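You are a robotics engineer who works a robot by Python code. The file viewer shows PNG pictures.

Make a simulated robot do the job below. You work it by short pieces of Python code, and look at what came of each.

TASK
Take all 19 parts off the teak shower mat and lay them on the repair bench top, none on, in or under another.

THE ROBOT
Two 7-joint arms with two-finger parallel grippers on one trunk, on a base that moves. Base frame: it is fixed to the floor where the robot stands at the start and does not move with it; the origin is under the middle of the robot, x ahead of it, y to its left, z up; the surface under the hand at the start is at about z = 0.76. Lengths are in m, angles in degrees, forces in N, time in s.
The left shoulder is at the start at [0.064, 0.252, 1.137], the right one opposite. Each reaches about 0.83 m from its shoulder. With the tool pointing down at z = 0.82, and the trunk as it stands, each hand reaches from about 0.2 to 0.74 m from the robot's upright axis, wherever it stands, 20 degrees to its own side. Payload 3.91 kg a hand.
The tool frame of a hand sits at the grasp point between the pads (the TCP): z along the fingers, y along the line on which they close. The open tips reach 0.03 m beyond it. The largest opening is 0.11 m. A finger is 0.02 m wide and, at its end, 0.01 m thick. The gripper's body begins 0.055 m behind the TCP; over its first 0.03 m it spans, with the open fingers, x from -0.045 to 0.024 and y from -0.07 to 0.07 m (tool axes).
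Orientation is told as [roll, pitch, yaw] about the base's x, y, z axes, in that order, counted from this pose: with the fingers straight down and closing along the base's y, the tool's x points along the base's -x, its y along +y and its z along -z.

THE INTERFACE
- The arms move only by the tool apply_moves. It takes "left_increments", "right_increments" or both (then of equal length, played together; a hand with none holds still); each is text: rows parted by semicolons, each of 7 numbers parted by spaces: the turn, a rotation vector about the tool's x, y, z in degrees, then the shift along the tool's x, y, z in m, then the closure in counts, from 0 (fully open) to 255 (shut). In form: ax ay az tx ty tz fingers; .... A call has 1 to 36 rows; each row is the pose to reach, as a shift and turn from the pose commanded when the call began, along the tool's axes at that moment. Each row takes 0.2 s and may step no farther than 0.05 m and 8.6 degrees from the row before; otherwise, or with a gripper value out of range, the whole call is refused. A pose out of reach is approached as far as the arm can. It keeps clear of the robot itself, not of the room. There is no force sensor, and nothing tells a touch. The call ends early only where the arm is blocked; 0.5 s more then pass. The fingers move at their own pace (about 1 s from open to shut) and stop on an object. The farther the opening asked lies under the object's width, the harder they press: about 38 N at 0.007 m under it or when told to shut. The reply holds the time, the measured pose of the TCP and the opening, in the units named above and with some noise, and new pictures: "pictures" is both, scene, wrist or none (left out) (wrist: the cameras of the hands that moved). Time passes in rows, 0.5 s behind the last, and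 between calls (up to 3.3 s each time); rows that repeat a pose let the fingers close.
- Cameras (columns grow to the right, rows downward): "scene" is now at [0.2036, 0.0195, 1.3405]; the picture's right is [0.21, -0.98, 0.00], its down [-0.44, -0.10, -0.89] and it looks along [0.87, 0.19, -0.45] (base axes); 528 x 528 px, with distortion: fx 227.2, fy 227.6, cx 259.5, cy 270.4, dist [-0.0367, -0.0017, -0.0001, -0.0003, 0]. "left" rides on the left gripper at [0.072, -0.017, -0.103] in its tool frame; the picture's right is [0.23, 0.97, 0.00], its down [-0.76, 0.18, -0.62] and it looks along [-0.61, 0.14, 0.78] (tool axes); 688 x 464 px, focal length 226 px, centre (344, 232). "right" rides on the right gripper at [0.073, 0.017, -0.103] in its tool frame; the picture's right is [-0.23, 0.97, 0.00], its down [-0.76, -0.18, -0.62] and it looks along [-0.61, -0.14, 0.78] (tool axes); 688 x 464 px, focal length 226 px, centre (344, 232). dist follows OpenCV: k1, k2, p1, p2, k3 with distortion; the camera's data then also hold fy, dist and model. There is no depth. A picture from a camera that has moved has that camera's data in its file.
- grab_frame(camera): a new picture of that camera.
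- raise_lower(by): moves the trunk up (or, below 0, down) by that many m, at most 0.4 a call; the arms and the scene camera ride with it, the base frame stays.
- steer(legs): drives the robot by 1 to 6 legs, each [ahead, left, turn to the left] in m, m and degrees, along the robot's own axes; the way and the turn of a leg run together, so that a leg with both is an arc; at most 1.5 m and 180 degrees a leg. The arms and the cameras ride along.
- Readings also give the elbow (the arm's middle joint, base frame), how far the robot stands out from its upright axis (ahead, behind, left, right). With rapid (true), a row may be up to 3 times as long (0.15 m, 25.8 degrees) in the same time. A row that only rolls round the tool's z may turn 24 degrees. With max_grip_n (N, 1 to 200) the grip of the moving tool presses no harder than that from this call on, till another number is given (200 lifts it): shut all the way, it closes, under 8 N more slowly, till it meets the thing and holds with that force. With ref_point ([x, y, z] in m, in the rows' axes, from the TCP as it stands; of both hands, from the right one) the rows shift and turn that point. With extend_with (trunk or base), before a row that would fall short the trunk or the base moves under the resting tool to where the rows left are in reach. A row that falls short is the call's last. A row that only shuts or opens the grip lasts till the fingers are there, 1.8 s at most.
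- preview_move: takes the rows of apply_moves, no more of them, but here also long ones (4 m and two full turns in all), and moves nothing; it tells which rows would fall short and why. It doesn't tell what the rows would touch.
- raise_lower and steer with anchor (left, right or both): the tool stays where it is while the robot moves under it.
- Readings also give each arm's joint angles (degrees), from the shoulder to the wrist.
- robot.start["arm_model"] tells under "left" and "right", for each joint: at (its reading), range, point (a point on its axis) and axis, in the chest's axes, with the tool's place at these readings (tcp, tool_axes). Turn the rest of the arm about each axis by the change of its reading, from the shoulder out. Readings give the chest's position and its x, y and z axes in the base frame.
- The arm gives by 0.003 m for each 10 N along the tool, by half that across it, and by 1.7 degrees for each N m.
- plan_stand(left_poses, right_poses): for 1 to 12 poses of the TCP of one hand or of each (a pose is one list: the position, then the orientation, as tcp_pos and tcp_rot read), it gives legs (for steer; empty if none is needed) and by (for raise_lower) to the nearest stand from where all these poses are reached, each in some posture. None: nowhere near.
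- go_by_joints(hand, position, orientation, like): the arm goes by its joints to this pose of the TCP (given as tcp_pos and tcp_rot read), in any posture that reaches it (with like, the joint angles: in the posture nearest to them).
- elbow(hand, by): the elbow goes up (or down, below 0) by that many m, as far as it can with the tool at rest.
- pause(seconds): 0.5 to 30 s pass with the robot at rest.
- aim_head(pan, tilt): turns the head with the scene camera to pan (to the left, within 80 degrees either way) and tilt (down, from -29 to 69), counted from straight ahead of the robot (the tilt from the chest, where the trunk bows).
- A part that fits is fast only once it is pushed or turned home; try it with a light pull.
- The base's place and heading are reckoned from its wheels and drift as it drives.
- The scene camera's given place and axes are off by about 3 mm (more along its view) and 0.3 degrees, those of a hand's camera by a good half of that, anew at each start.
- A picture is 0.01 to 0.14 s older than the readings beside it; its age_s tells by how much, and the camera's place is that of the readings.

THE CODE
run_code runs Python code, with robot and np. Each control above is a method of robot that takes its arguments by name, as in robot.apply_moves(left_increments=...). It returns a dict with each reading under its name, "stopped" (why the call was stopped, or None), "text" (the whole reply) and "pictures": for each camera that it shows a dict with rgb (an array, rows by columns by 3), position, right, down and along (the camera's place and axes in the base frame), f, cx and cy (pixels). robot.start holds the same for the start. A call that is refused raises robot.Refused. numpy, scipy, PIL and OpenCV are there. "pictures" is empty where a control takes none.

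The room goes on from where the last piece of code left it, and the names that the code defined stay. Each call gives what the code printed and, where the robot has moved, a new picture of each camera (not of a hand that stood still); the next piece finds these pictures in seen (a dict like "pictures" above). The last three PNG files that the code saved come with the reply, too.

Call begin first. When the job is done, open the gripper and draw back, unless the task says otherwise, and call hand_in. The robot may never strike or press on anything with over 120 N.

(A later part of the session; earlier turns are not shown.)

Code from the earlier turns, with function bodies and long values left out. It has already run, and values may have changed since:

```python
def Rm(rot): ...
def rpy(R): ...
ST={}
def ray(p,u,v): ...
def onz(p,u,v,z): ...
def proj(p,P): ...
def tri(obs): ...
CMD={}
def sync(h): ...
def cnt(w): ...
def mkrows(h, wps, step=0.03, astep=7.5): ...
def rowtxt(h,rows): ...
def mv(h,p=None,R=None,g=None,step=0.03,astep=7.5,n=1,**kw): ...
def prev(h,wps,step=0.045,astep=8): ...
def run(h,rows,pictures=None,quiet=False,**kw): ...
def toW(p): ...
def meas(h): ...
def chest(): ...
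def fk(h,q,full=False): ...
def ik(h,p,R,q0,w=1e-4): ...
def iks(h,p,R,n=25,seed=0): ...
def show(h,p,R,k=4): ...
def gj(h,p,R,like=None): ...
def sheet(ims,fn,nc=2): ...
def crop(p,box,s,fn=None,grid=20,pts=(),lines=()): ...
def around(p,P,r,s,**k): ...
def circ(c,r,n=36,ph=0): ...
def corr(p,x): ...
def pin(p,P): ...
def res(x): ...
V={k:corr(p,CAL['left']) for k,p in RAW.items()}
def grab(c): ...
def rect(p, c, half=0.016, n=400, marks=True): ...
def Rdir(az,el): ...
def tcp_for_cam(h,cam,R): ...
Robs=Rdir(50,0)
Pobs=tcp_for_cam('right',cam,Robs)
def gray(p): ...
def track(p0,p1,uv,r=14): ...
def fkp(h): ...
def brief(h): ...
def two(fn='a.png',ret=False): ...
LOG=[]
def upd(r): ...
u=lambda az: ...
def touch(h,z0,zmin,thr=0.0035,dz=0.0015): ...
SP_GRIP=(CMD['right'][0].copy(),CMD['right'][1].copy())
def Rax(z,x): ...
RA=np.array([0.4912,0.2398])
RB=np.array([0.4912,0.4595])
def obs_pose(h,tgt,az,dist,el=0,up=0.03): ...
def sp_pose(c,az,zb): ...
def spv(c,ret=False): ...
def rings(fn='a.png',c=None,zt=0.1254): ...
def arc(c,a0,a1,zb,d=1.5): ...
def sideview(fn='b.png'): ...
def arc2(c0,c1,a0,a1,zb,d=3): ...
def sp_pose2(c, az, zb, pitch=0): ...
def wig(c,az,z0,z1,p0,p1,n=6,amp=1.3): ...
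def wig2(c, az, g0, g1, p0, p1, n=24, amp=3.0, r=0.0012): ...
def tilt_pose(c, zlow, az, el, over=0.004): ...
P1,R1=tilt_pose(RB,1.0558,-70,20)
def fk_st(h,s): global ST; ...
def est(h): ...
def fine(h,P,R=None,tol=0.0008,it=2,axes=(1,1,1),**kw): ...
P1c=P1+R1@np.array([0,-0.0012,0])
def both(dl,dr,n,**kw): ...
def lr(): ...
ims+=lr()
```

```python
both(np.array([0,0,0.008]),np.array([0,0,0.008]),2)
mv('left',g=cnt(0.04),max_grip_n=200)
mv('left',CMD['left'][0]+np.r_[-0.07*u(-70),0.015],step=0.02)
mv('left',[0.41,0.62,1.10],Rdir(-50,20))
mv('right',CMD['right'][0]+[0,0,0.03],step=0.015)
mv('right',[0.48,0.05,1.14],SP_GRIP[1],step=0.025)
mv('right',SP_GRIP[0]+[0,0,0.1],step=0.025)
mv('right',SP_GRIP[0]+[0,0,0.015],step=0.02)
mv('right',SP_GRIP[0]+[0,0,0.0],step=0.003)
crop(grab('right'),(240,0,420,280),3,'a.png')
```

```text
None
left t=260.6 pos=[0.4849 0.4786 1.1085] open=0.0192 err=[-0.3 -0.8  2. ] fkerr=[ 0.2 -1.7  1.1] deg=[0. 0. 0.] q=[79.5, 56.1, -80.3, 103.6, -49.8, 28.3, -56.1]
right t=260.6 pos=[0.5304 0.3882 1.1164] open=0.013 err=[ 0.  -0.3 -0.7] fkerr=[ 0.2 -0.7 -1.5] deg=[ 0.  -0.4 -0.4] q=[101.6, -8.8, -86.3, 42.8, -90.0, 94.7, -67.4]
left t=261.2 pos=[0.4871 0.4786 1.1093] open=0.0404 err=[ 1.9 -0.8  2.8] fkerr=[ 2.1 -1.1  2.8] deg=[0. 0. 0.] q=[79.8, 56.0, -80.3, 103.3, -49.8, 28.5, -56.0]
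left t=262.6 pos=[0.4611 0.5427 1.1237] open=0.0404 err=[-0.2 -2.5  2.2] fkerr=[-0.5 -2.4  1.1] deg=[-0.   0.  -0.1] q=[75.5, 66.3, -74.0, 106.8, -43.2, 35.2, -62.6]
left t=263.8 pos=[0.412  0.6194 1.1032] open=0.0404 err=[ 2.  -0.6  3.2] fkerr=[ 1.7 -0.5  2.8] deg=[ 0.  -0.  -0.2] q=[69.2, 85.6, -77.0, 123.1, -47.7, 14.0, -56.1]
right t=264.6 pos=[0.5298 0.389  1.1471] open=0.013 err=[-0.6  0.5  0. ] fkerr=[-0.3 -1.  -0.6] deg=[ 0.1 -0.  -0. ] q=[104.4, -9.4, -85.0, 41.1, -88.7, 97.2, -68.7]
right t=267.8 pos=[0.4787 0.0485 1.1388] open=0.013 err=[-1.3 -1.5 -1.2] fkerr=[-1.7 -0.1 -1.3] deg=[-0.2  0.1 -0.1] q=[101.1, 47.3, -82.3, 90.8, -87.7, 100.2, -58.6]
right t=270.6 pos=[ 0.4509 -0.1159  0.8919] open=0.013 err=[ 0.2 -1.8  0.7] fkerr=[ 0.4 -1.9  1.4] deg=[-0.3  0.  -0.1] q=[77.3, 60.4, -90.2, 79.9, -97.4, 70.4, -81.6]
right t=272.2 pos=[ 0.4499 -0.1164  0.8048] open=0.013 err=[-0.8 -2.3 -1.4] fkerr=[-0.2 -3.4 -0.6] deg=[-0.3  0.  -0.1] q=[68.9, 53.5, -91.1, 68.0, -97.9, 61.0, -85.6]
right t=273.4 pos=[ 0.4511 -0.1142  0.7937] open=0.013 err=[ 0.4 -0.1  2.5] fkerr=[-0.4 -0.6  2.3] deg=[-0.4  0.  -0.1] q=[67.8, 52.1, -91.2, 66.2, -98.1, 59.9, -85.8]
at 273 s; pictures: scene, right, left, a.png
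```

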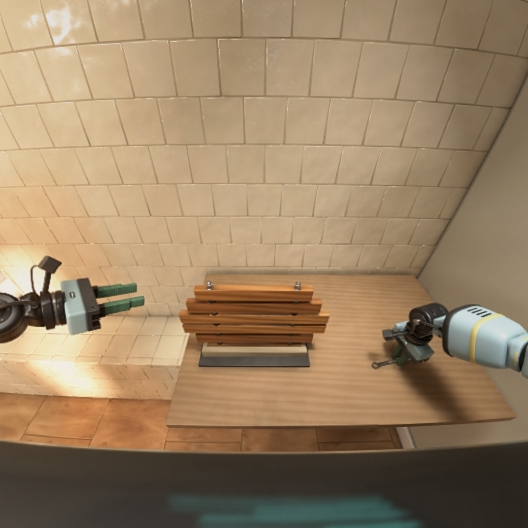

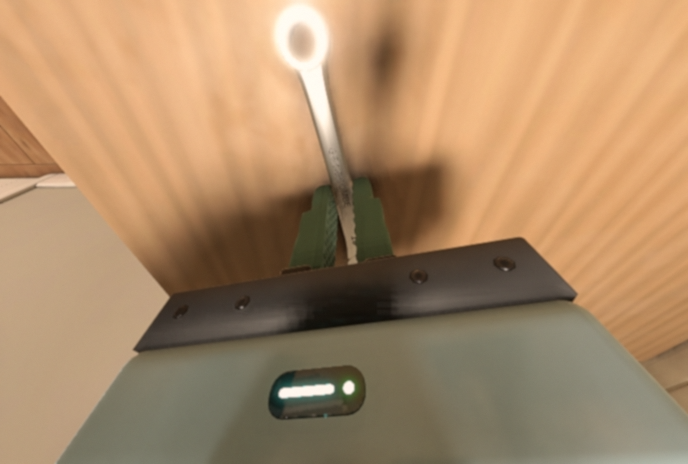

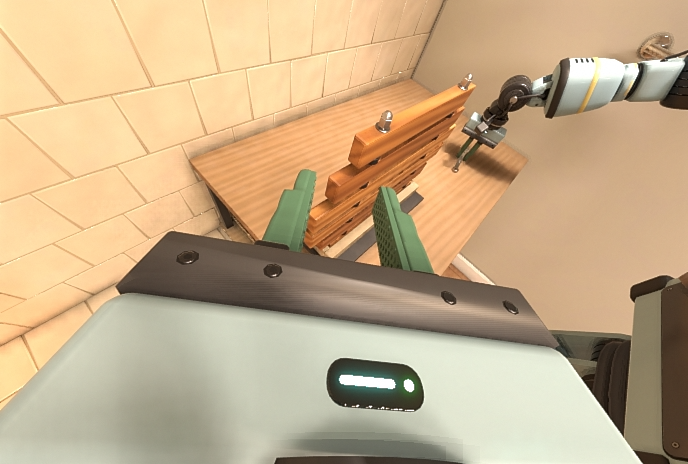

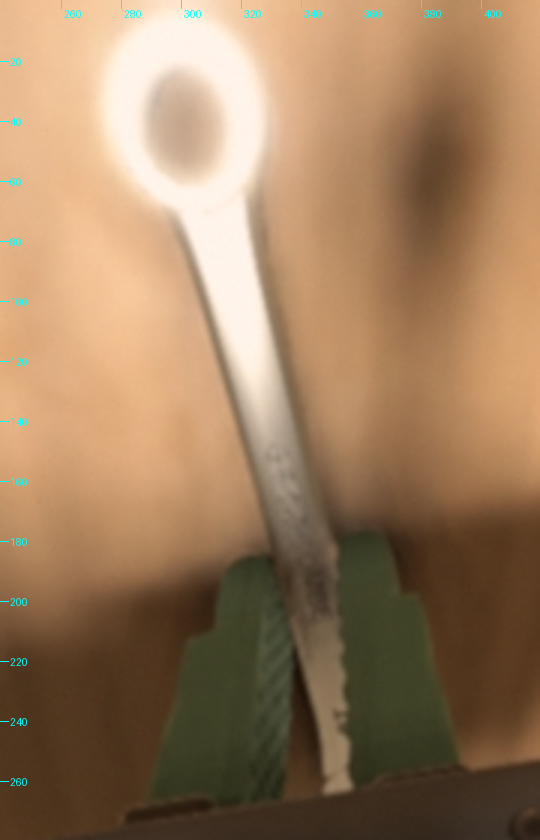

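```python
mv('right',CMD['right'][0]+[0,0,0.0015],g=cnt(0.035))
mv('right',CMD['right'][0]+[0,0,0.08],step=0.02)
V['sp_back']=grab('right')
sheet([rect(V[k],np.array([0.455,-0.105,0.766]),0.11,440) for k in('sp0','sp_back')],'a.png')
for s in LOG:
    if 249.5<s['clock']<256: print(s['clock'],[np.round(x,4) for x in fk_st('left',s)])
print(P1)
mv('right',[0.40,-0.03,1.05],Rm([0,0,-60]),cnt(0.01))
gj('right',[0.37,0.07,1.03],Rdir(35,15),like=[10,60,-35,130,-30,-15,-95])
mv('right',Pobs,Robs,step=0.02)
```

```text
right t=274.1 pos=[ 0.4511 -0.1143  0.7936] open=0.0346 err=[ 0.3 -0.3  0.9] fkerr=[-0.4 -0.9  0.8] deg=[0.1 0.  0. ] q=[67.7, 52.2, -91.0, 66.0, -97.5, 59.8, -86.4]
right t=275.4 pos=[ 0.4497 -0.1132  0.8761] open=0.0346 err=[-1.   0.8  3.4] fkerr=[-1.8  0.1  2.6] deg=[0.1 0.  0. ] q=[76.1, 59.5, -91.4, 78.6, -97.2, 68.0, -81.8]
249.7 [array([0.4668, 0.5269, 1.0848]), array([0.4657, 0.5269, 1.0854])]
251.2 [array([0.4857, 0.4778, 1.08  ]), array([0.4849, 0.4773, 1.0812])]
251.8 [array([0.4837, 0.4803, 1.0798]), array([0.4829, 0.4809, 1.0821])]
252.3 [array([0.4842, 0.4794, 1.0814]), array([0.4836, 0.4801, 1.0812])]
253.0 [array([0.4838, 0.4805, 1.0739]), array([0.4834, 0.4794, 1.0761])]
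253.5 [array([0.4836, 0.4792, 1.0745]), array([0.4841, 0.4799, 1.0739])]
254.0 [array([0.4841, 0.4788, 1.0772]), array([0.4836, 0.4786, 1.0774])]
254.9 [array([0.4862, 0.4794, 1.0778]), array([0.4859, 0.4792, 1.0783])]
255.9 [array([0.4855, 0.4785, 1.0775]), array([0.4857, 0.4788, 1.0783])]
[0.4841 0.479  1.0755]
right t=277.3 pos=[ 0.3984 -0.0313  1.0502] open=0.01 err=[-1.6 -1.3  0.2] fkerr=[-2.1 -3.   1.2] deg=[-0.1 -0.2 -0.1] q=[92.6, 67.8, -86.1, 109.0, -92.6, 89.6, -78.8]
None []
right t=281.7 pos=[0.3707 0.0706 1.0304] open=0.01 err=[0.7 0.6 0.4] fkerr=[0.6 0.  0.9] deg=[-0.1 -0.1  0.1] q=[-4.1, 76.8, -20.2, 132.7, -24.3, -12.3, -95.1]
right t=283.7 pos=[0.4162 0.1822 1.001 ] open=0.01 err=[ 0.5  3.9 -0.3] fkerr=[-0.   1.9  0.8] deg=[-0.2 -0.2  0.1] q=[17.3, 49.8, -37.6, 114.4, -30.4, 8.0, -105.8]
at 284 s; pictures: scene, right, a.png
```

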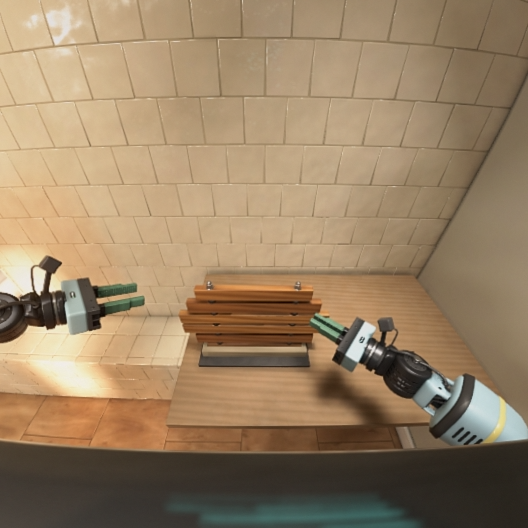

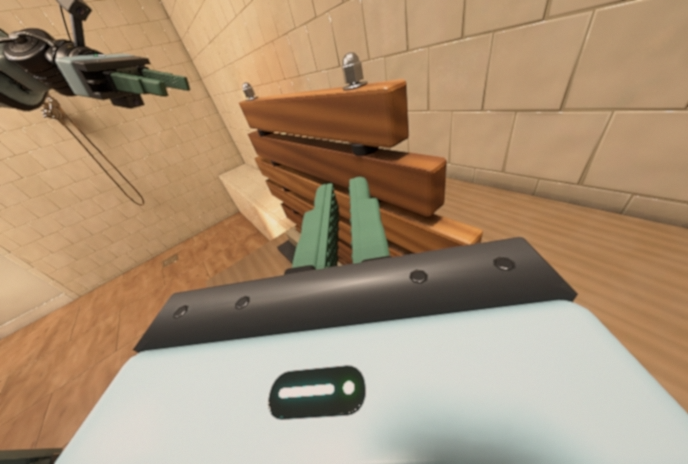

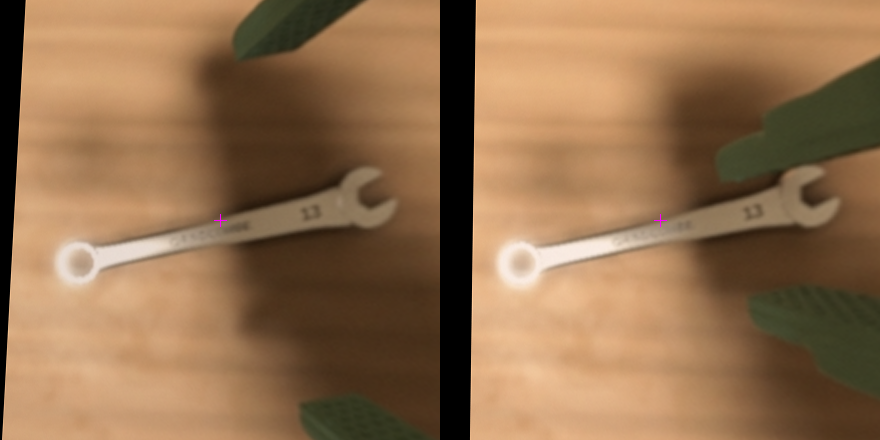

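```python
mv('left',[0.38,0.68,1.17],Rdir(-45,25))
gj('left',[0.39,0.66,1.17],Rm([0,0,0]),like=[104,63,-81,112,-82,102,-129])
ims=[]
mv('left',np.r_[RB,1.14],Rm([0,0,0]),cnt(0.07)); 
mv('left',np.r_[RB,1.125]); V['Bm']=p=grab('left'); ims.append(rect(p,np.r_[RB,1.0555]))
mv('left',np.r_[RA,1.125]); V['Am']=p=grab('left'); ims.append(rect(p,np.r_[RA,1.0555]))
sheet(ims,'a.png')
```

```text
left t=284.9 pos=[0.3789 0.6801 1.173 ] open=0.0404 err=[-1.1  0.1  3. ] fkerr=[-0.6 -0.4  2.6] deg=[-0.1  0.1 -0.3] q=[75.3, 98.9, -70.4, 127.1, -53.3, 26.2, -39.8]
None []
left t=287.6 pos=[0.3899 0.6611 1.1705] open=0.0404 err=[-0.1  1.1  0.5] fkerr=[-0.2  1.   0.2] deg=[-0.  -0.1 -0. ] q=[104.7, 61.8, -80.2, 110.2, -81.3, 103.5, -130.3]
left t=289.6 pos=[0.4945 0.46   1.1395] open=0.0697 err=[ 3.3  0.5 -0.5] fkerr=[ 2.6 -1.3 -0.1] deg=[ 0.1 -0.  -0. ] q=[102.8, 24.5, -85.2, 81.9, -86.3, 97.4, -122.2]
left t=290.2 pos=[0.4919 0.4592 1.1255] open=0.0697 err=[ 0.7 -0.3  0.5] fkerr=[1.  1.7 1.1] deg=[-0.  -0.1 -0. ] q=[101.5, 25.0, -85.7, 82.8, -87.3, 96.1, -121.9]
left t=292.6 pos=[0.4903 0.2375 1.1262] open=0.0697 err=[-0.9 -2.3  1.2] fkerr=[-1.7 -1.4  1.4] deg=[-0.  -0.1 -0. ] q=[102.7, -13.0, -86.3, 46.2, -88.3, 95.1, -120.6]
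at 293 s; pictures: scene, right, left, a.png
```

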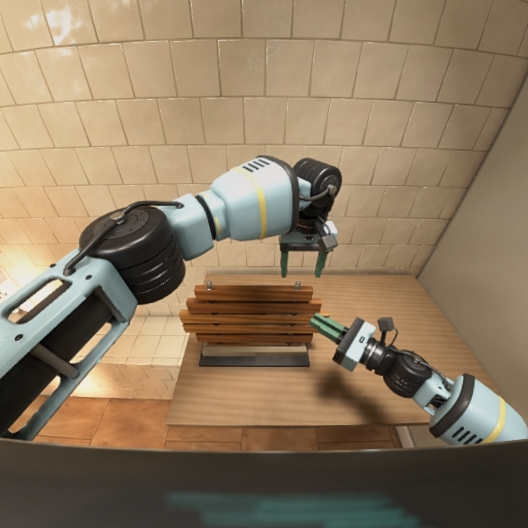

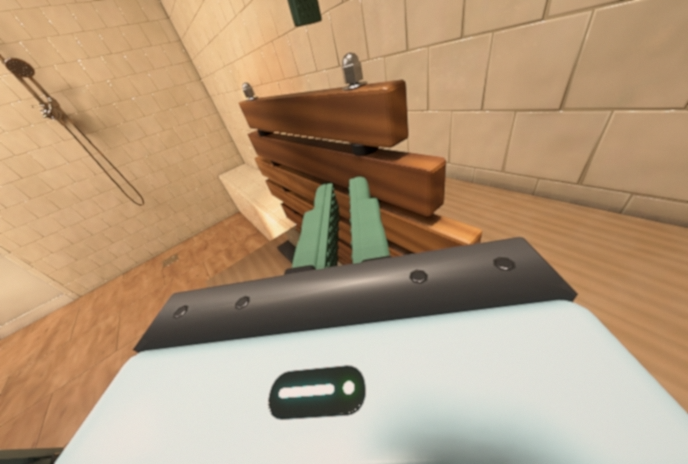

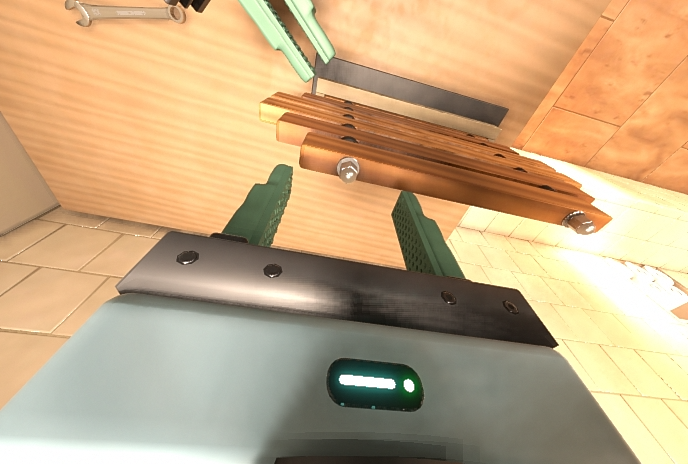

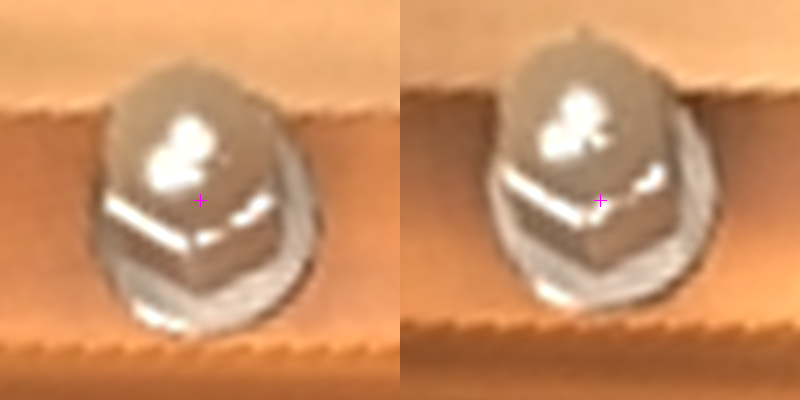

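```python
def spin(h,c,y0,y1,z0,z1,g,d=15):
    n=int(np.ceil(abs(y1-y0)/d))
    return [(np.r_[c,z0+(z1-z0)*i/n],Rm([0,0,y0+(y1-y0)*i/n]),g) for i in range(1,n+1)]
def side(c,r=32,s=7,z=1.066):
    V['side']=p=grab('right'); return around(p,np.r_[c,z],r,s,grid=10)
def top(s=6):
    V['top']=p=grab('left'); return crop(p,(307,160,382,235),s,grid=10)
zg=1.0872
mv('left',np.r_[RA,1.10],Rm([0,0,0]),cnt(0.03),step=0.015)
mv('left',np.r_[RA,zg],step=0.005)
ims=[side(RA),top()]
mv('left',g=255)
run('left',spin('left',RA,0,30,zg,zg,255,5))
ims+=[side(RA),top()]
sheet(ims,'a.png',4)
```

```text
left t=293.5 pos=[0.4914 0.2382 1.101 ] open=0.0308 err=[ 0.2 -1.6  1. ] fkerr=[0.8 0.4 1.7] deg=[-0.  -0.1 -0.1] q=[100.4, -12.7, -87.5, 46.5, -89.4, 93.1, -120.7]
left t=294.5 pos=[0.4912 0.2399 1.0883] open=0.0308 err=[0.  0.1 1.1] fkerr=[-0.1  1.3  1.2] deg=[-0.  -0.1 -0. ] q=[99.2, -12.1, -88.2, 47.8, -90.0, 91.9, -120.1]
left t=295.0 pos=[0.4912 0.2393 1.0885] open=0.0121 err=[-0.  -0.5  1.3] fkerr=[-0.   0.7  1.3] deg=[-0.1 -0.1 -0. ] q=[99.2, -12.1, -88.2, 47.8, -90.0, 91.8, -120.1]
left t=296.5 pos=[0.4909 0.2398 1.0886] open=0.0121 err=[-0.3  0.   1.4] fkerr=[-0.   1.8  1. ] deg=[ 0.  -0.2 -0.2] q=[99.2, -11.9, -88.3, 48.1, -90.0, 91.8, -90.1]
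at 297 s; pictures: scene, right, left, a.png
```

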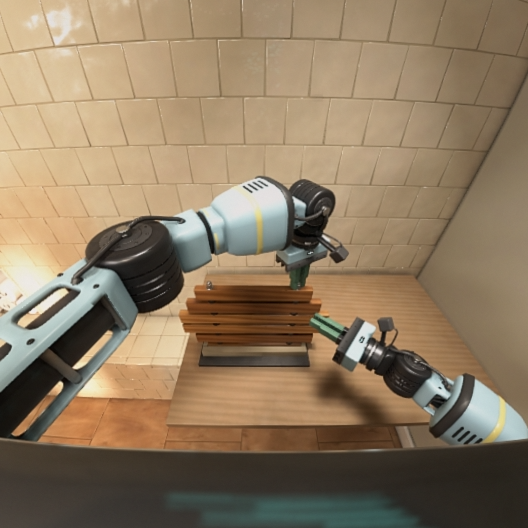

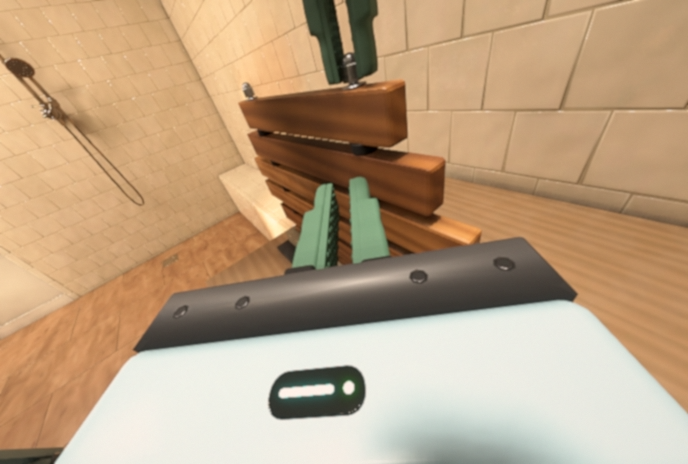

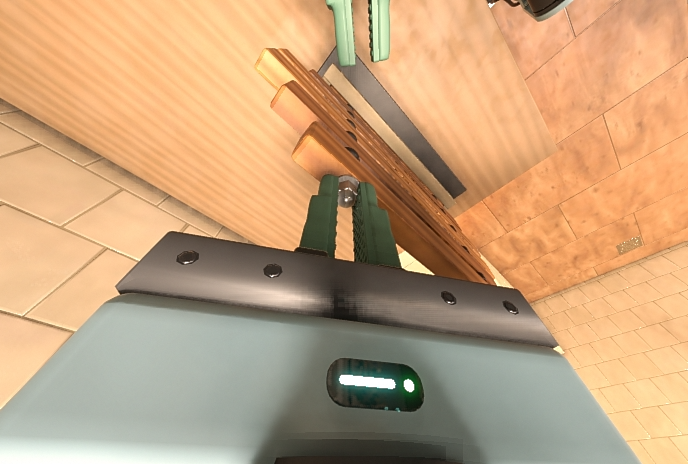

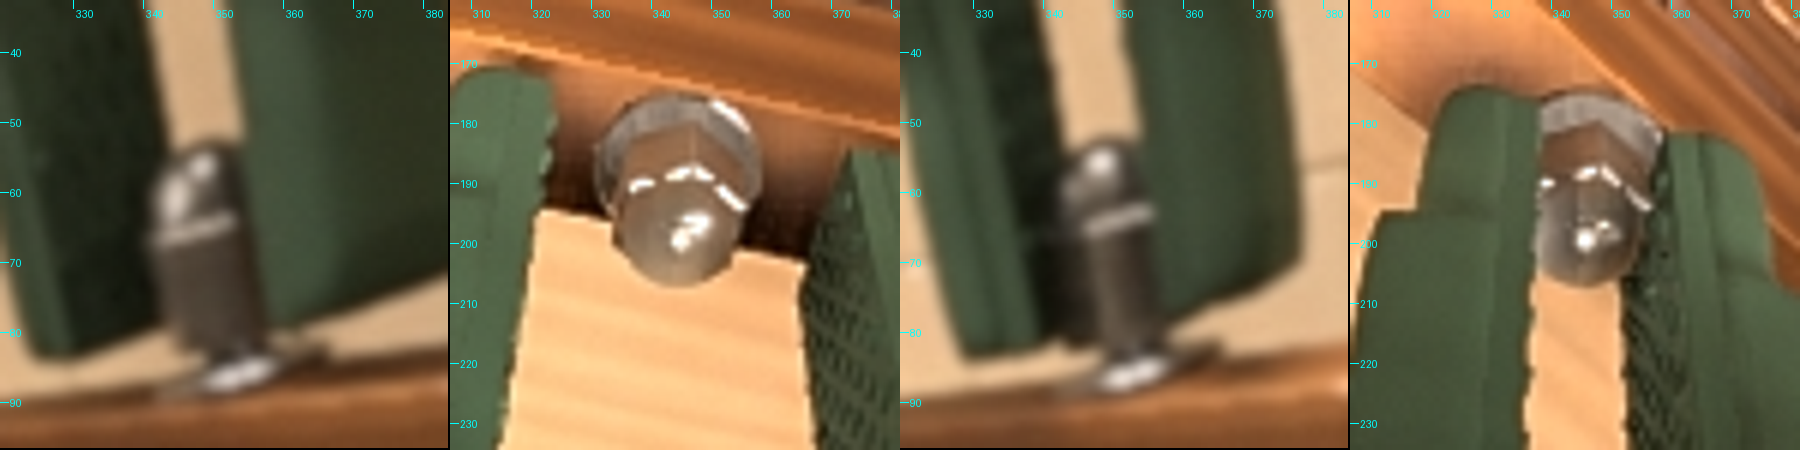

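```python
PITCH=0.00125
def back(h,c,z,y0=240):
    mv(h,g=cnt(0.028),quiet=True)
    run(h,spin(h,c,y0,0,z,z,cnt(0.028),20),quiet=True)
def stroke(h,c,z,y0=0):
    if y0==0: mv(h,g=255,quiet=True)
    z1=z+PITCH*(240-y0)/360
    run(h,spin(h,c,y0,240,z,z1,255,8)); return z1
zg=stroke('left',RA,zg,30); ims=[side(RA)]
for k in range(2):
    back('left',RA,zg); zg=stroke('left',RA,zg); ims.append(side(RA))
ims.append(top()); sheet(ims,'a.png',4)
```

```text
left t=302.3 pos=[0.492  0.2383 1.0884] open=0.0121 err=[ 0.8 -1.5  0.5] fkerr=[ 0.9 -0.7 -0.1] deg=[-0.1 -0.  -0.2] q=[99.8, -12.1, -89.3, 47.8, -88.7, 91.3, 119.9]
left t=313.0 pos=[0.4913 0.2388 1.0879] open=0.012 err=[ 0.1 -1.  -0.9] fkerr=[ 1.3 -1.  -1.5] deg=[0.  0.2 0.1] q=[100.5, -12.4, -90.9, 47.1, -86.8, 90.7, 119.7]
left t=323.5 pos=[0.4912 0.24   1.0896] open=0.012 err=[-0.   0.2  0. ] fkerr=[-1.4  0.3  0.2] deg=[-0.  -0.2 -0.1] q=[99.9, -12.1, -89.7, 47.8, -88.3, 91.3, 119.8]
at 323 s; pictures: scene, right, left, a.png
```

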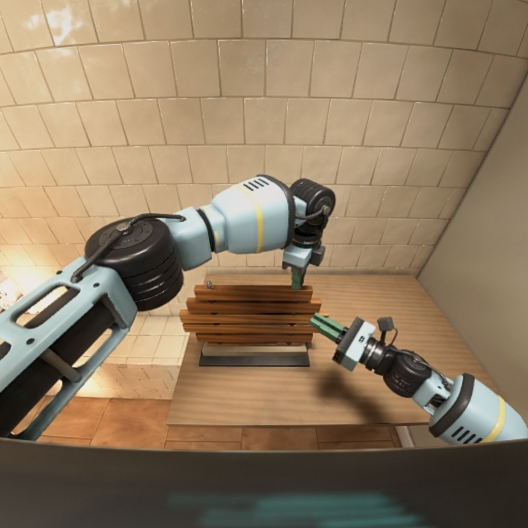

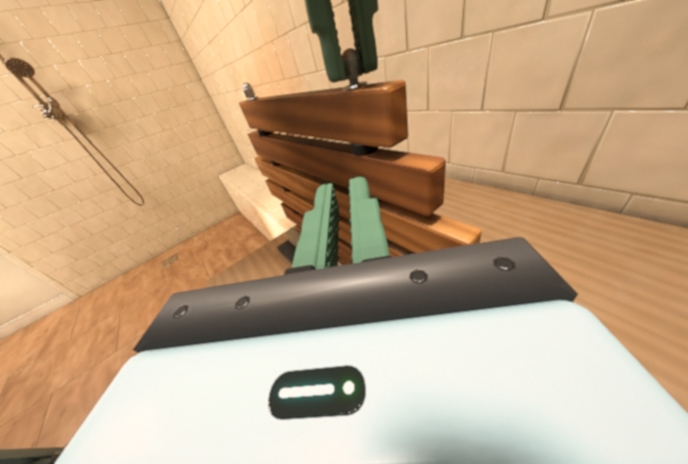

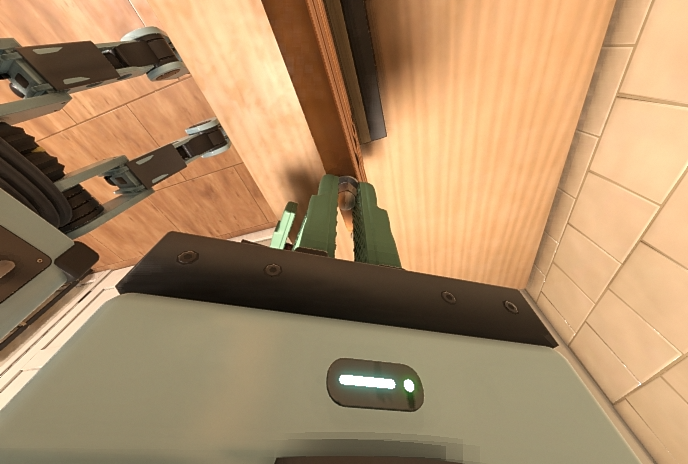

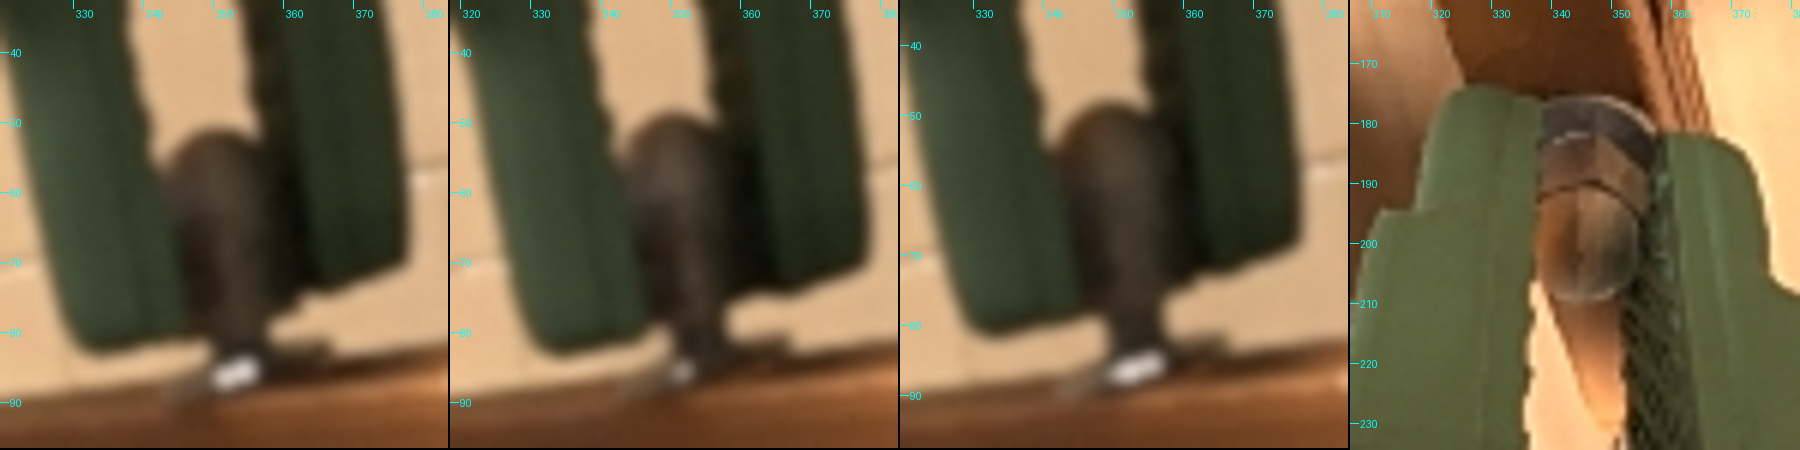

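```python
def pulltest(h,c,z,dz=0.0035):
    a=grab('right'); mv(h,np.r_[c,z+dz],quiet=True,n=2); b=grab('right'); e=(est(h)-CMD[h][0])[2]
    u0,v0=pin(a,np.r_[c,1.0535])[0]
    sl=track(a,b,(u0-25,v0+8),7)-(u0-25,v0+8)
    uu,vv=pin(a,np.r_[c,z-0.03+0.003])[0]
    nt=track(a,b,(uu,vv-24),6)-(uu,vv-24)
    print('pull: zerr %.1f slat shift'%(e*1000),np.round(sl,1),'nut shift',np.round(nt,1))
    V['pa'],V['pb']=a,b
    return sl[1],nt[1],[around(p,np.r_[c,1.068],32,6,grid=10) for p in(a,b)]
s,n,ims=pulltest('left',RA,zg); sheet(ims,'a.png')
```

```text
pull: zerr -3.8 slat shift [-1.1 -0.4] nut shift [-0.5 -0.6]
at 324 s; pictures: scene, right, a.png
```

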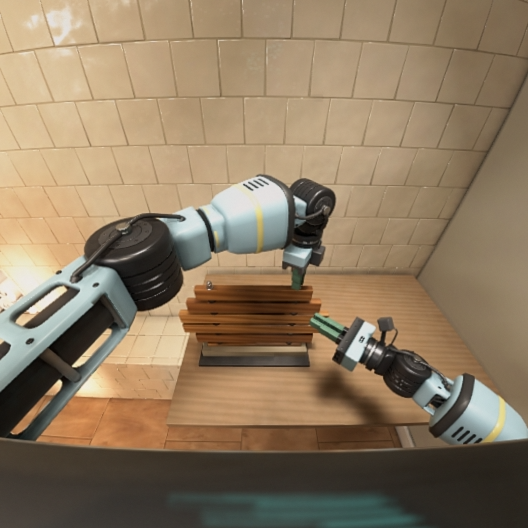

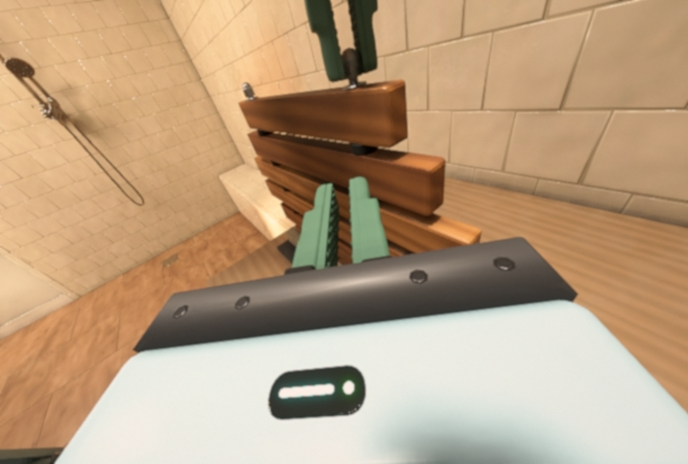

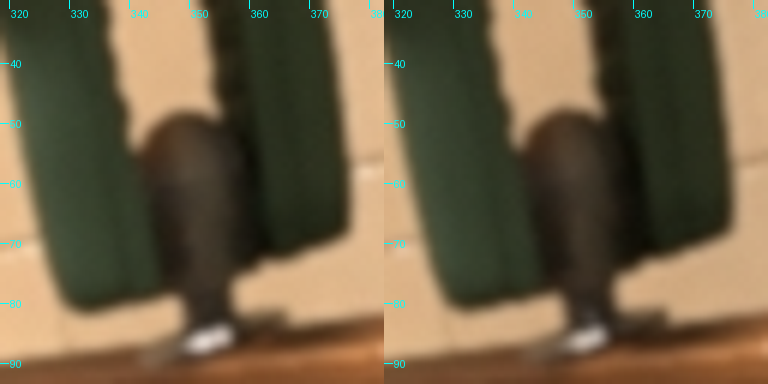

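```python
def unscrew(h,c,zg,N):
    for k in range(N):
        mv(h,np.r_[c,zg],quiet=True,n=2)
        back(h,c,zg); zg=stroke(h,c,zg)
        s,n,ims=pulltest(h,c,zg)
        if n-s<-1.5 or n<-2: print('free?',k); break
    return zg,ims
zg,ims=unscrew('left',RA,zg,4); sheet(ims+[top()],'a.png',3); print(zg)
```

```text
left t=335.4 pos=[0.4916 0.2402 1.0914] open=0.0118 err=[0.4 0.4 1. ] fkerr=[ 0.1 -0.4 -0.7] deg=[-0.1  0.3  0.2] q=[100.7, -12.5, -91.1, 47.0, -86.5, 90.8, 119.6]
pull: zerr -3.3 slat shift [0.2 0.3] nut shift [0.2 0. ]
left t=347.1 pos=[0.4909 0.24   1.0911] open=0.0122 err=[-0.3  0.2 -0.2] fkerr=[ 0.  -0.4 -0.7] deg=[0.  0.1 0.3] q=[101.1, -12.0, -90.4, 48.2, -87.1, 91.2, 120.6]
pull: zerr -3.6 slat shift [-2.7 -0.2] nut shift [-1.1 -0.5]
left t=359.0 pos=[0.4921 0.2404 1.0917] open=0.0123 err=[ 0.9  0.6 -0.4] fkerr=[ 0.8 -0.9 -1.2] deg=[0.1 0.1 0. ] q=[100.5, -12.2, -89.9, 47.6, -87.7, 91.5, 119.8]
pull: zerr -1.0 slat shift [-4.4  1.1] nut shift [-1.  -5.6]
free? 2
1.0920958333333328
at 360 s; pictures: scene, right, left, a.png
```

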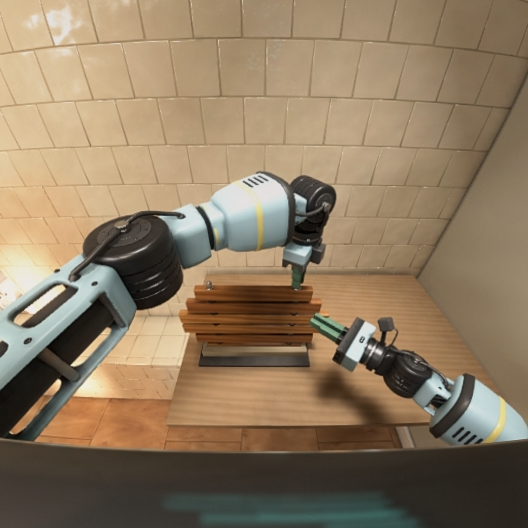

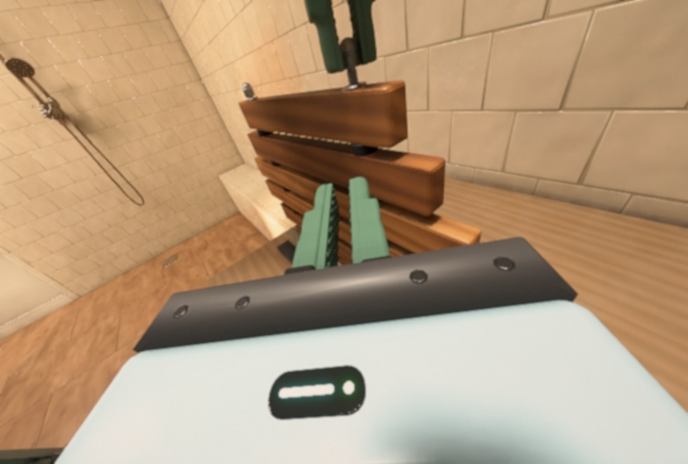

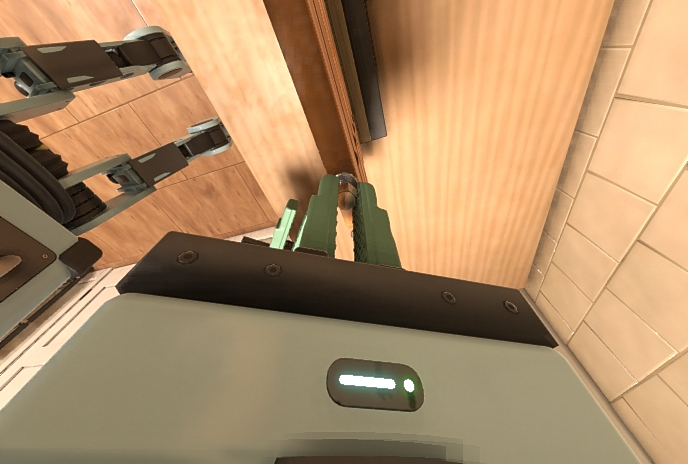

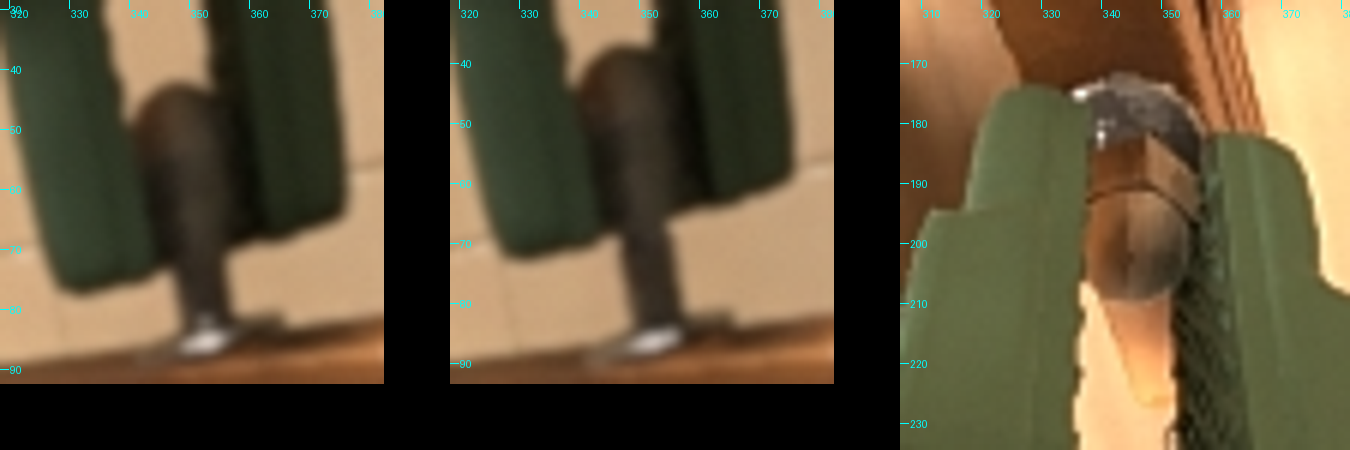

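```python
mv('left',np.r_[RA,1.100],step=0.002); ims=[side(RA,36,6,1.07)]
mv('left',np.r_[RA,1.107],step=0.003); ims+=[side(RA,36,6,1.07),top()]
sheet(ims,'a.png',3)
```

```text
left t=360.6 pos=[0.4908 0.2412 1.0987] open=0.0123 err=[-0.4  1.4 -1.3] fkerr=[ 0.3 -0.3 -1.3] deg=[0.1 0.1 0. ] q=[101.2, -12.1, -89.5, 47.7, -87.3, 92.2, 119.9]
left t=361.5 pos=[0.49   0.2398 1.107 ] open=0.0123 err=[-1.2  0.  -0. ] fkerr=[ 0.9 -0.7 -0.5] deg=[0.1 0.1 0. ] q=[101.9, -12.3, -89.1, 47.2, -87.0, 92.8, 119.7]
at 361 s; pictures: scene, left, a.png
```

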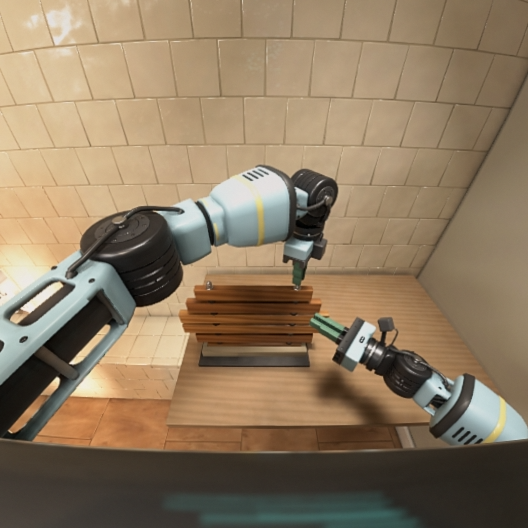

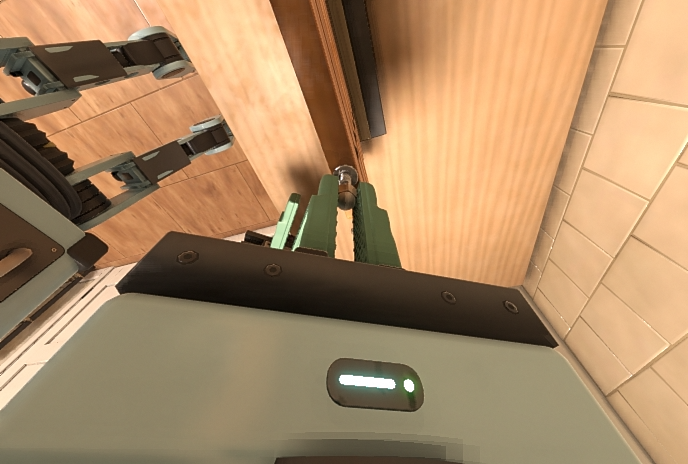

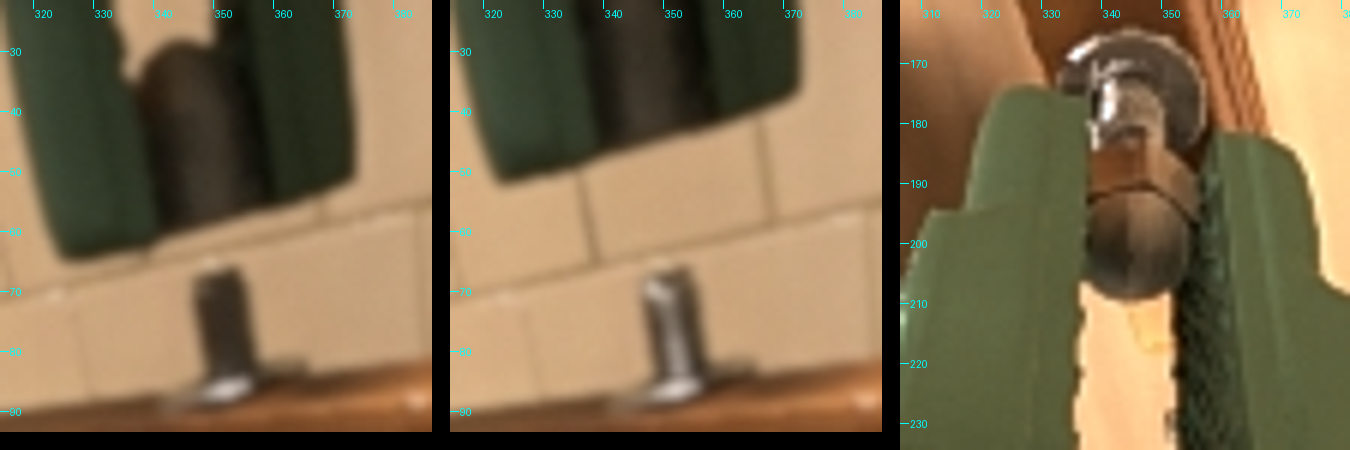

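```python
PN1=np.array([0.33,0.54]);PN2=np.array([0.38,0.54])
mv('left',np.r_[RA,1.14],step=0.015)
mv('left',[0.42,0.40,1.14],Rm([0,0,150]))
mv('left',np.r_[PN1,1.10],Rm([0,0,60]))
mv('left',np.r_[PN1,0.83],Rm([0,0,0]))
mv('left',np.r_[PN1,0.797],step=0.01)
o=touch('left',0.794,0.784,thr=0.002)
ims=[top()]
mv('left',g=cnt(0.03)); ims.append(top())
mv('left',np.r_[PN1,0.85],step=0.015); ims.append(crop(grab('left'),(307,130,382,205),6))
sheet(ims,'a.png',3)
```

```text
left t=362.4 pos=[0.4898 0.2419 1.1398] open=0.0123 err=[-1.4  2.1 -0.2] fkerr=[-0.3 -0.6 -1.2] deg=[0.1 0.1 0. ] q=[104.9, -12.8, -87.6, 45.9, -85.5, 95.5, 119.0]
left t=365.3 pos=[0.4207 0.4012 1.138 ] open=0.0123 err=[ 0.7  1.2 -2. ] fkerr=[ 1.2  0.5 -2.6] deg=[-0.1 -0.  -0. ] q=[102.3, 22.1, -83.8, 96.2, -85.0, 97.3, 44.6]
left t=368.1 pos=[0.3299 0.5393 1.0981] open=0.0123 err=[-0.1 -0.7 -1.9] fkerr=[ 1.  -1.2 -1.7] deg=[-0.1  0.2 -0. ] q=[94.5, 50.6, -80.1, 126.4, -87.2, 97.1, -44.3]
left t=370.4 pos=[0.3281 0.5408 0.8309] open=0.0123 err=[-1.9  0.8  0.9] fkerr=[-1.  -0.7  0.5] deg=[ 0.   0.1 -0.1] q=[72.2, 44.8, -102.0, 110.6, -119.0, 69.8, -107.1]
left t=371.6 pos=[0.3301 0.5377 0.7969] open=0.0123 err=[ 0.1 -2.3 -0.1] fkerr=[ 0.6 -3.  -0.9] deg=[ 0.   0.1 -0. ] q=[69.0, 42.3, -102.9, 105.3, -121.2, 66.6, -107.8]
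[[0.794  0.7925 0.791  0.7895 0.788 ]
 [0.7944 0.7917 0.791  0.7907 0.7907]
 [0.7935 0.7918 0.7905 0.7893 0.7898]]
left t=374.6 pos=[0.3297 0.5401 0.7905] open=0.0297 err=[-0.3  0.1  2.5] fkerr=[1.3 0.9 2. ] deg=[0.1 0.  0.1] q=[68.4, 42.2, -103.1, 104.3, -121.8, 65.7, -108.2]
left t=376.0 pos=[0.3297 0.5408 0.8493] open=0.0303 err=[-0.3  0.8 -0.7] fkerr=[ 1.   2.1 -1.4] deg=[-0.1  0.1  0. ] q=[73.4, 45.9, -100.6, 112.6, -117.6, 71.8, -107.1]
at 376 s; pictures: scene, left, a.png
```

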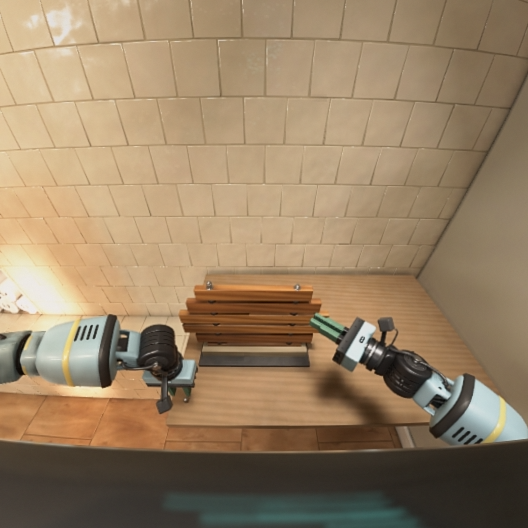

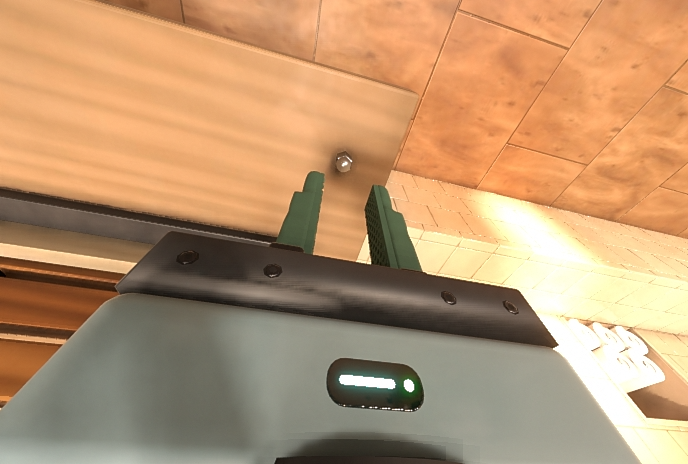

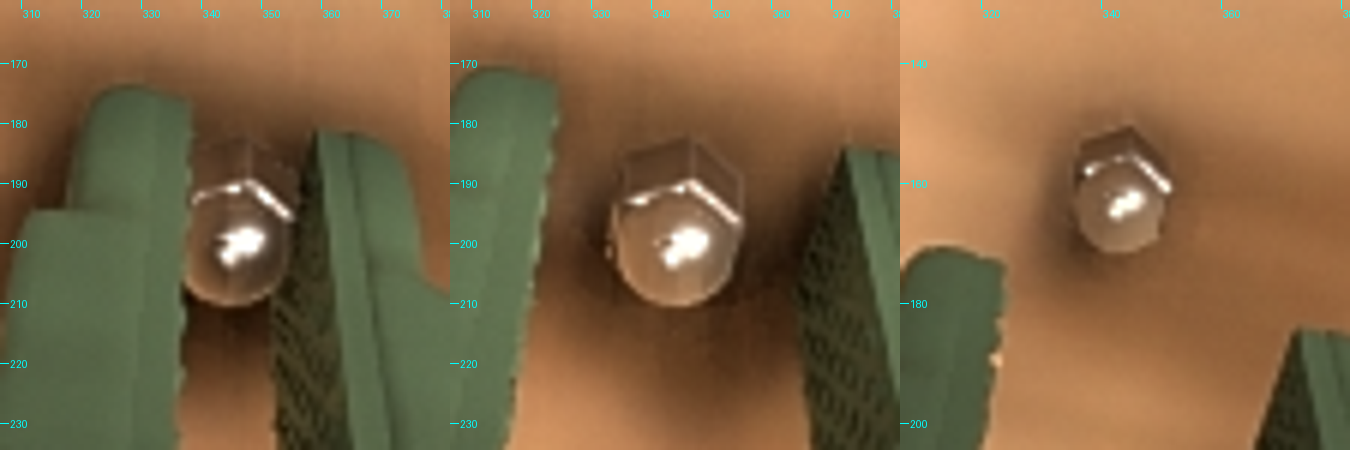

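```python
mv('left',np.r_[PN1,1.13])
mv('left',np.r_[RA,1.13],Rm([0,0,0]),cnt(0.032))
mv('left',np.r_[RA,1.105],step=0.012)
p=grab('left'); ims=[rect(p,np.r_[RA,1.0555])]
mv('left',np.r_[RA,1.089],step=0.006)
o=touch('left',1.086,1.078,thr=0.0018)
ims+=[side(RA),top()]
sheet(ims,'a.png',3)
```

```text
left t=378.5 pos=[0.3299 0.5386 1.1288] open=0.0303 err=[-0.1 -1.4 -1.2] fkerr=[ 0.3 -0.9 -1.5] deg=[-0.1  0.1  0. ] q=[101.6, 50.2, -82.2, 125.6, -81.8, 97.2, -103.8]
left t=381.6 pos=[0.4908 0.2388 1.1318] open=0.0319 err=[-0.4 -1.   1.8] fkerr=[0.7 1.8 1.4] deg=[-0.2  0.1  0. ] q=[103.4, -12.6, -86.2, 46.2, -87.7, 95.6, -120.8]
left t=382.6 pos=[0.489  0.2398 1.1053] open=0.0319 err=[-2.2 -0.   0.3] fkerr=[-0.5  1.6  0.4] deg=[-0.2  0.1  0. ] q=[101.0, -12.0, -87.5, 47.9, -88.8, 93.4, -119.9]
left t=383.6 pos=[0.4916 0.2404 1.0905] open=0.0319 err=[0.4 0.6 1.5] fkerr=[0.4 1.5 0.8] deg=[-0.1  0.2  0.1] q=[99.6, -12.0, -88.3, 47.9, -89.5, 92.1, -120.0]
[[1.086  1.0845 1.083  1.0815 1.08  ]
 [1.0857 1.0848 1.0828 1.0827 1.0818]
 [1.0855 1.0843 1.0824 1.0824 1.083 ]]
at 386 s; pictures: scene, right, left, a.png
```

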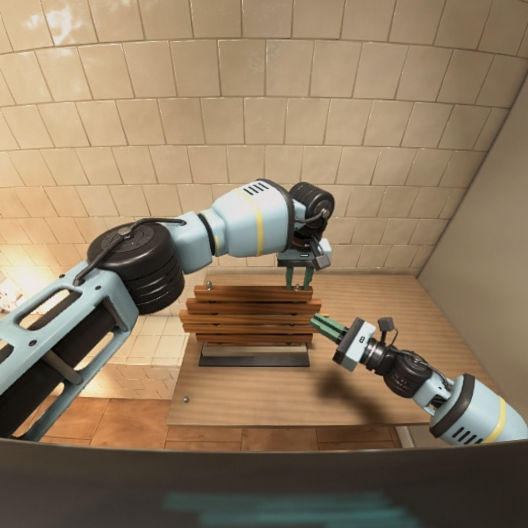

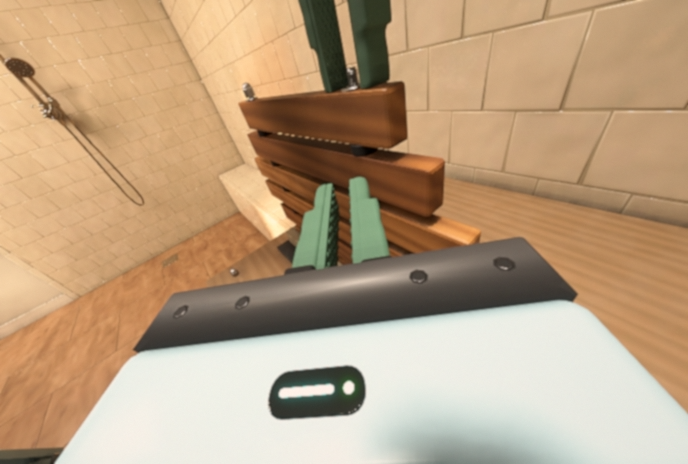

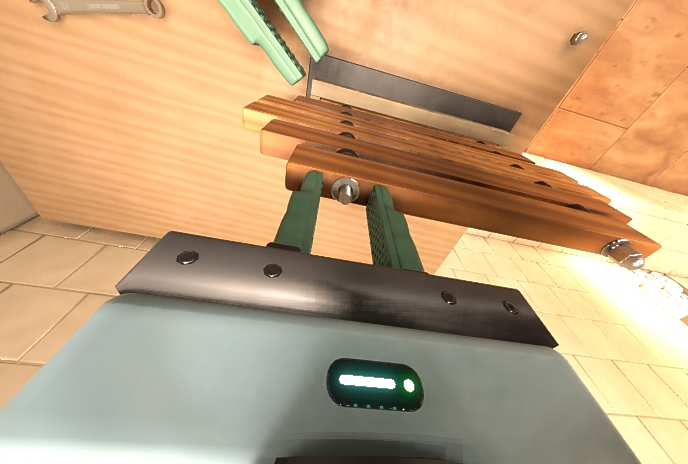

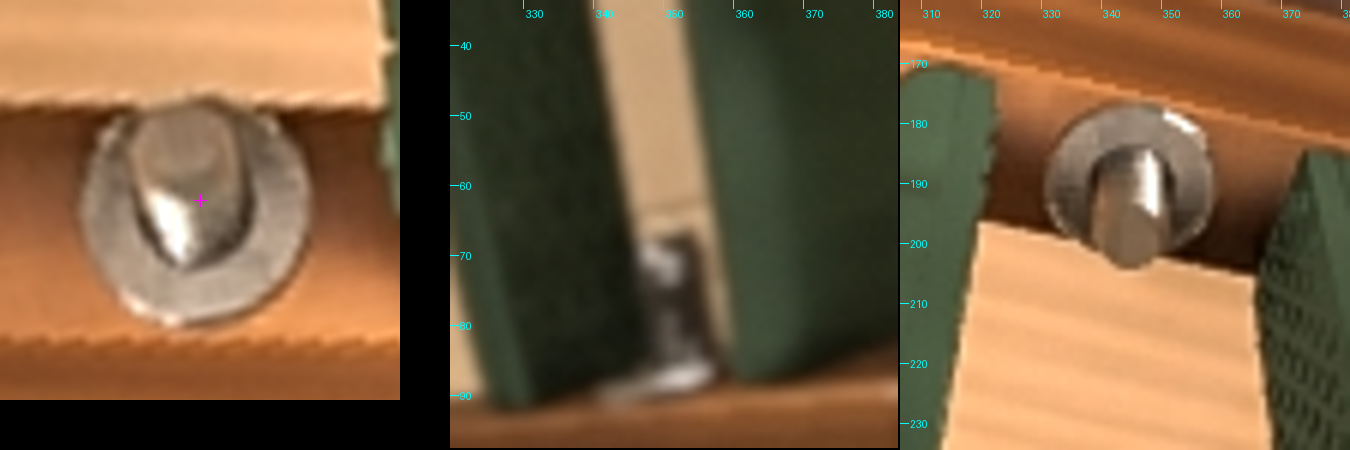

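```python
mv('left',np.r_[RA,1.0815])
mv('left',g=cnt(0.023))
mv('left',g=255,max_grip_n=15)
ims=[side(RA),top()]
mv('left',np.r_[RA,1.089],step=0.0015)
ims+=[side(RA),top()]
sheet(ims,'a.png',4)
```

```text
left t=386.9 pos=[0.4904 0.239  1.0824] open=0.0323 err=[-0.8 -0.8  0.9] fkerr=[-1.9 -1.   1.5] deg=[0.  0.  0.1] q=[99.0, -12.0, -88.7, 48.3, -89.9, 91.5, -119.7]
left t=387.5 pos=[0.4902 0.2389 1.0823] open=0.0229 err=[-1.  -0.9  0.8] fkerr=[-1.8 -0.7  0.6] deg=[ 0.  -0.2 -0. ] q=[98.9, -12.0, -88.8, 48.3, -90.0, 91.4, -119.7]
left t=388.5 pos=[0.4916 0.2401 1.0824] open=0.0177 err=[0.4 0.3 0.9] fkerr=[-1.  -0.5  0.8] deg=[ 0.   0.2 -0.1] q=[98.9, -12.2, -88.7, 47.6, -89.8, 91.6, -120.3]
left t=389.8 pos=[0.491  0.2393 1.0886] open=0.018 err=[-0.2 -0.5 -0.4] fkerr=[-1.2 -0.7  1.1] deg=[ 0.   0.2 -0.1] q=[99.6, -12.2, -88.3, 47.6, -89.4, 92.2, -120.3]
at 390 s; pictures: scene, left, a.png
```

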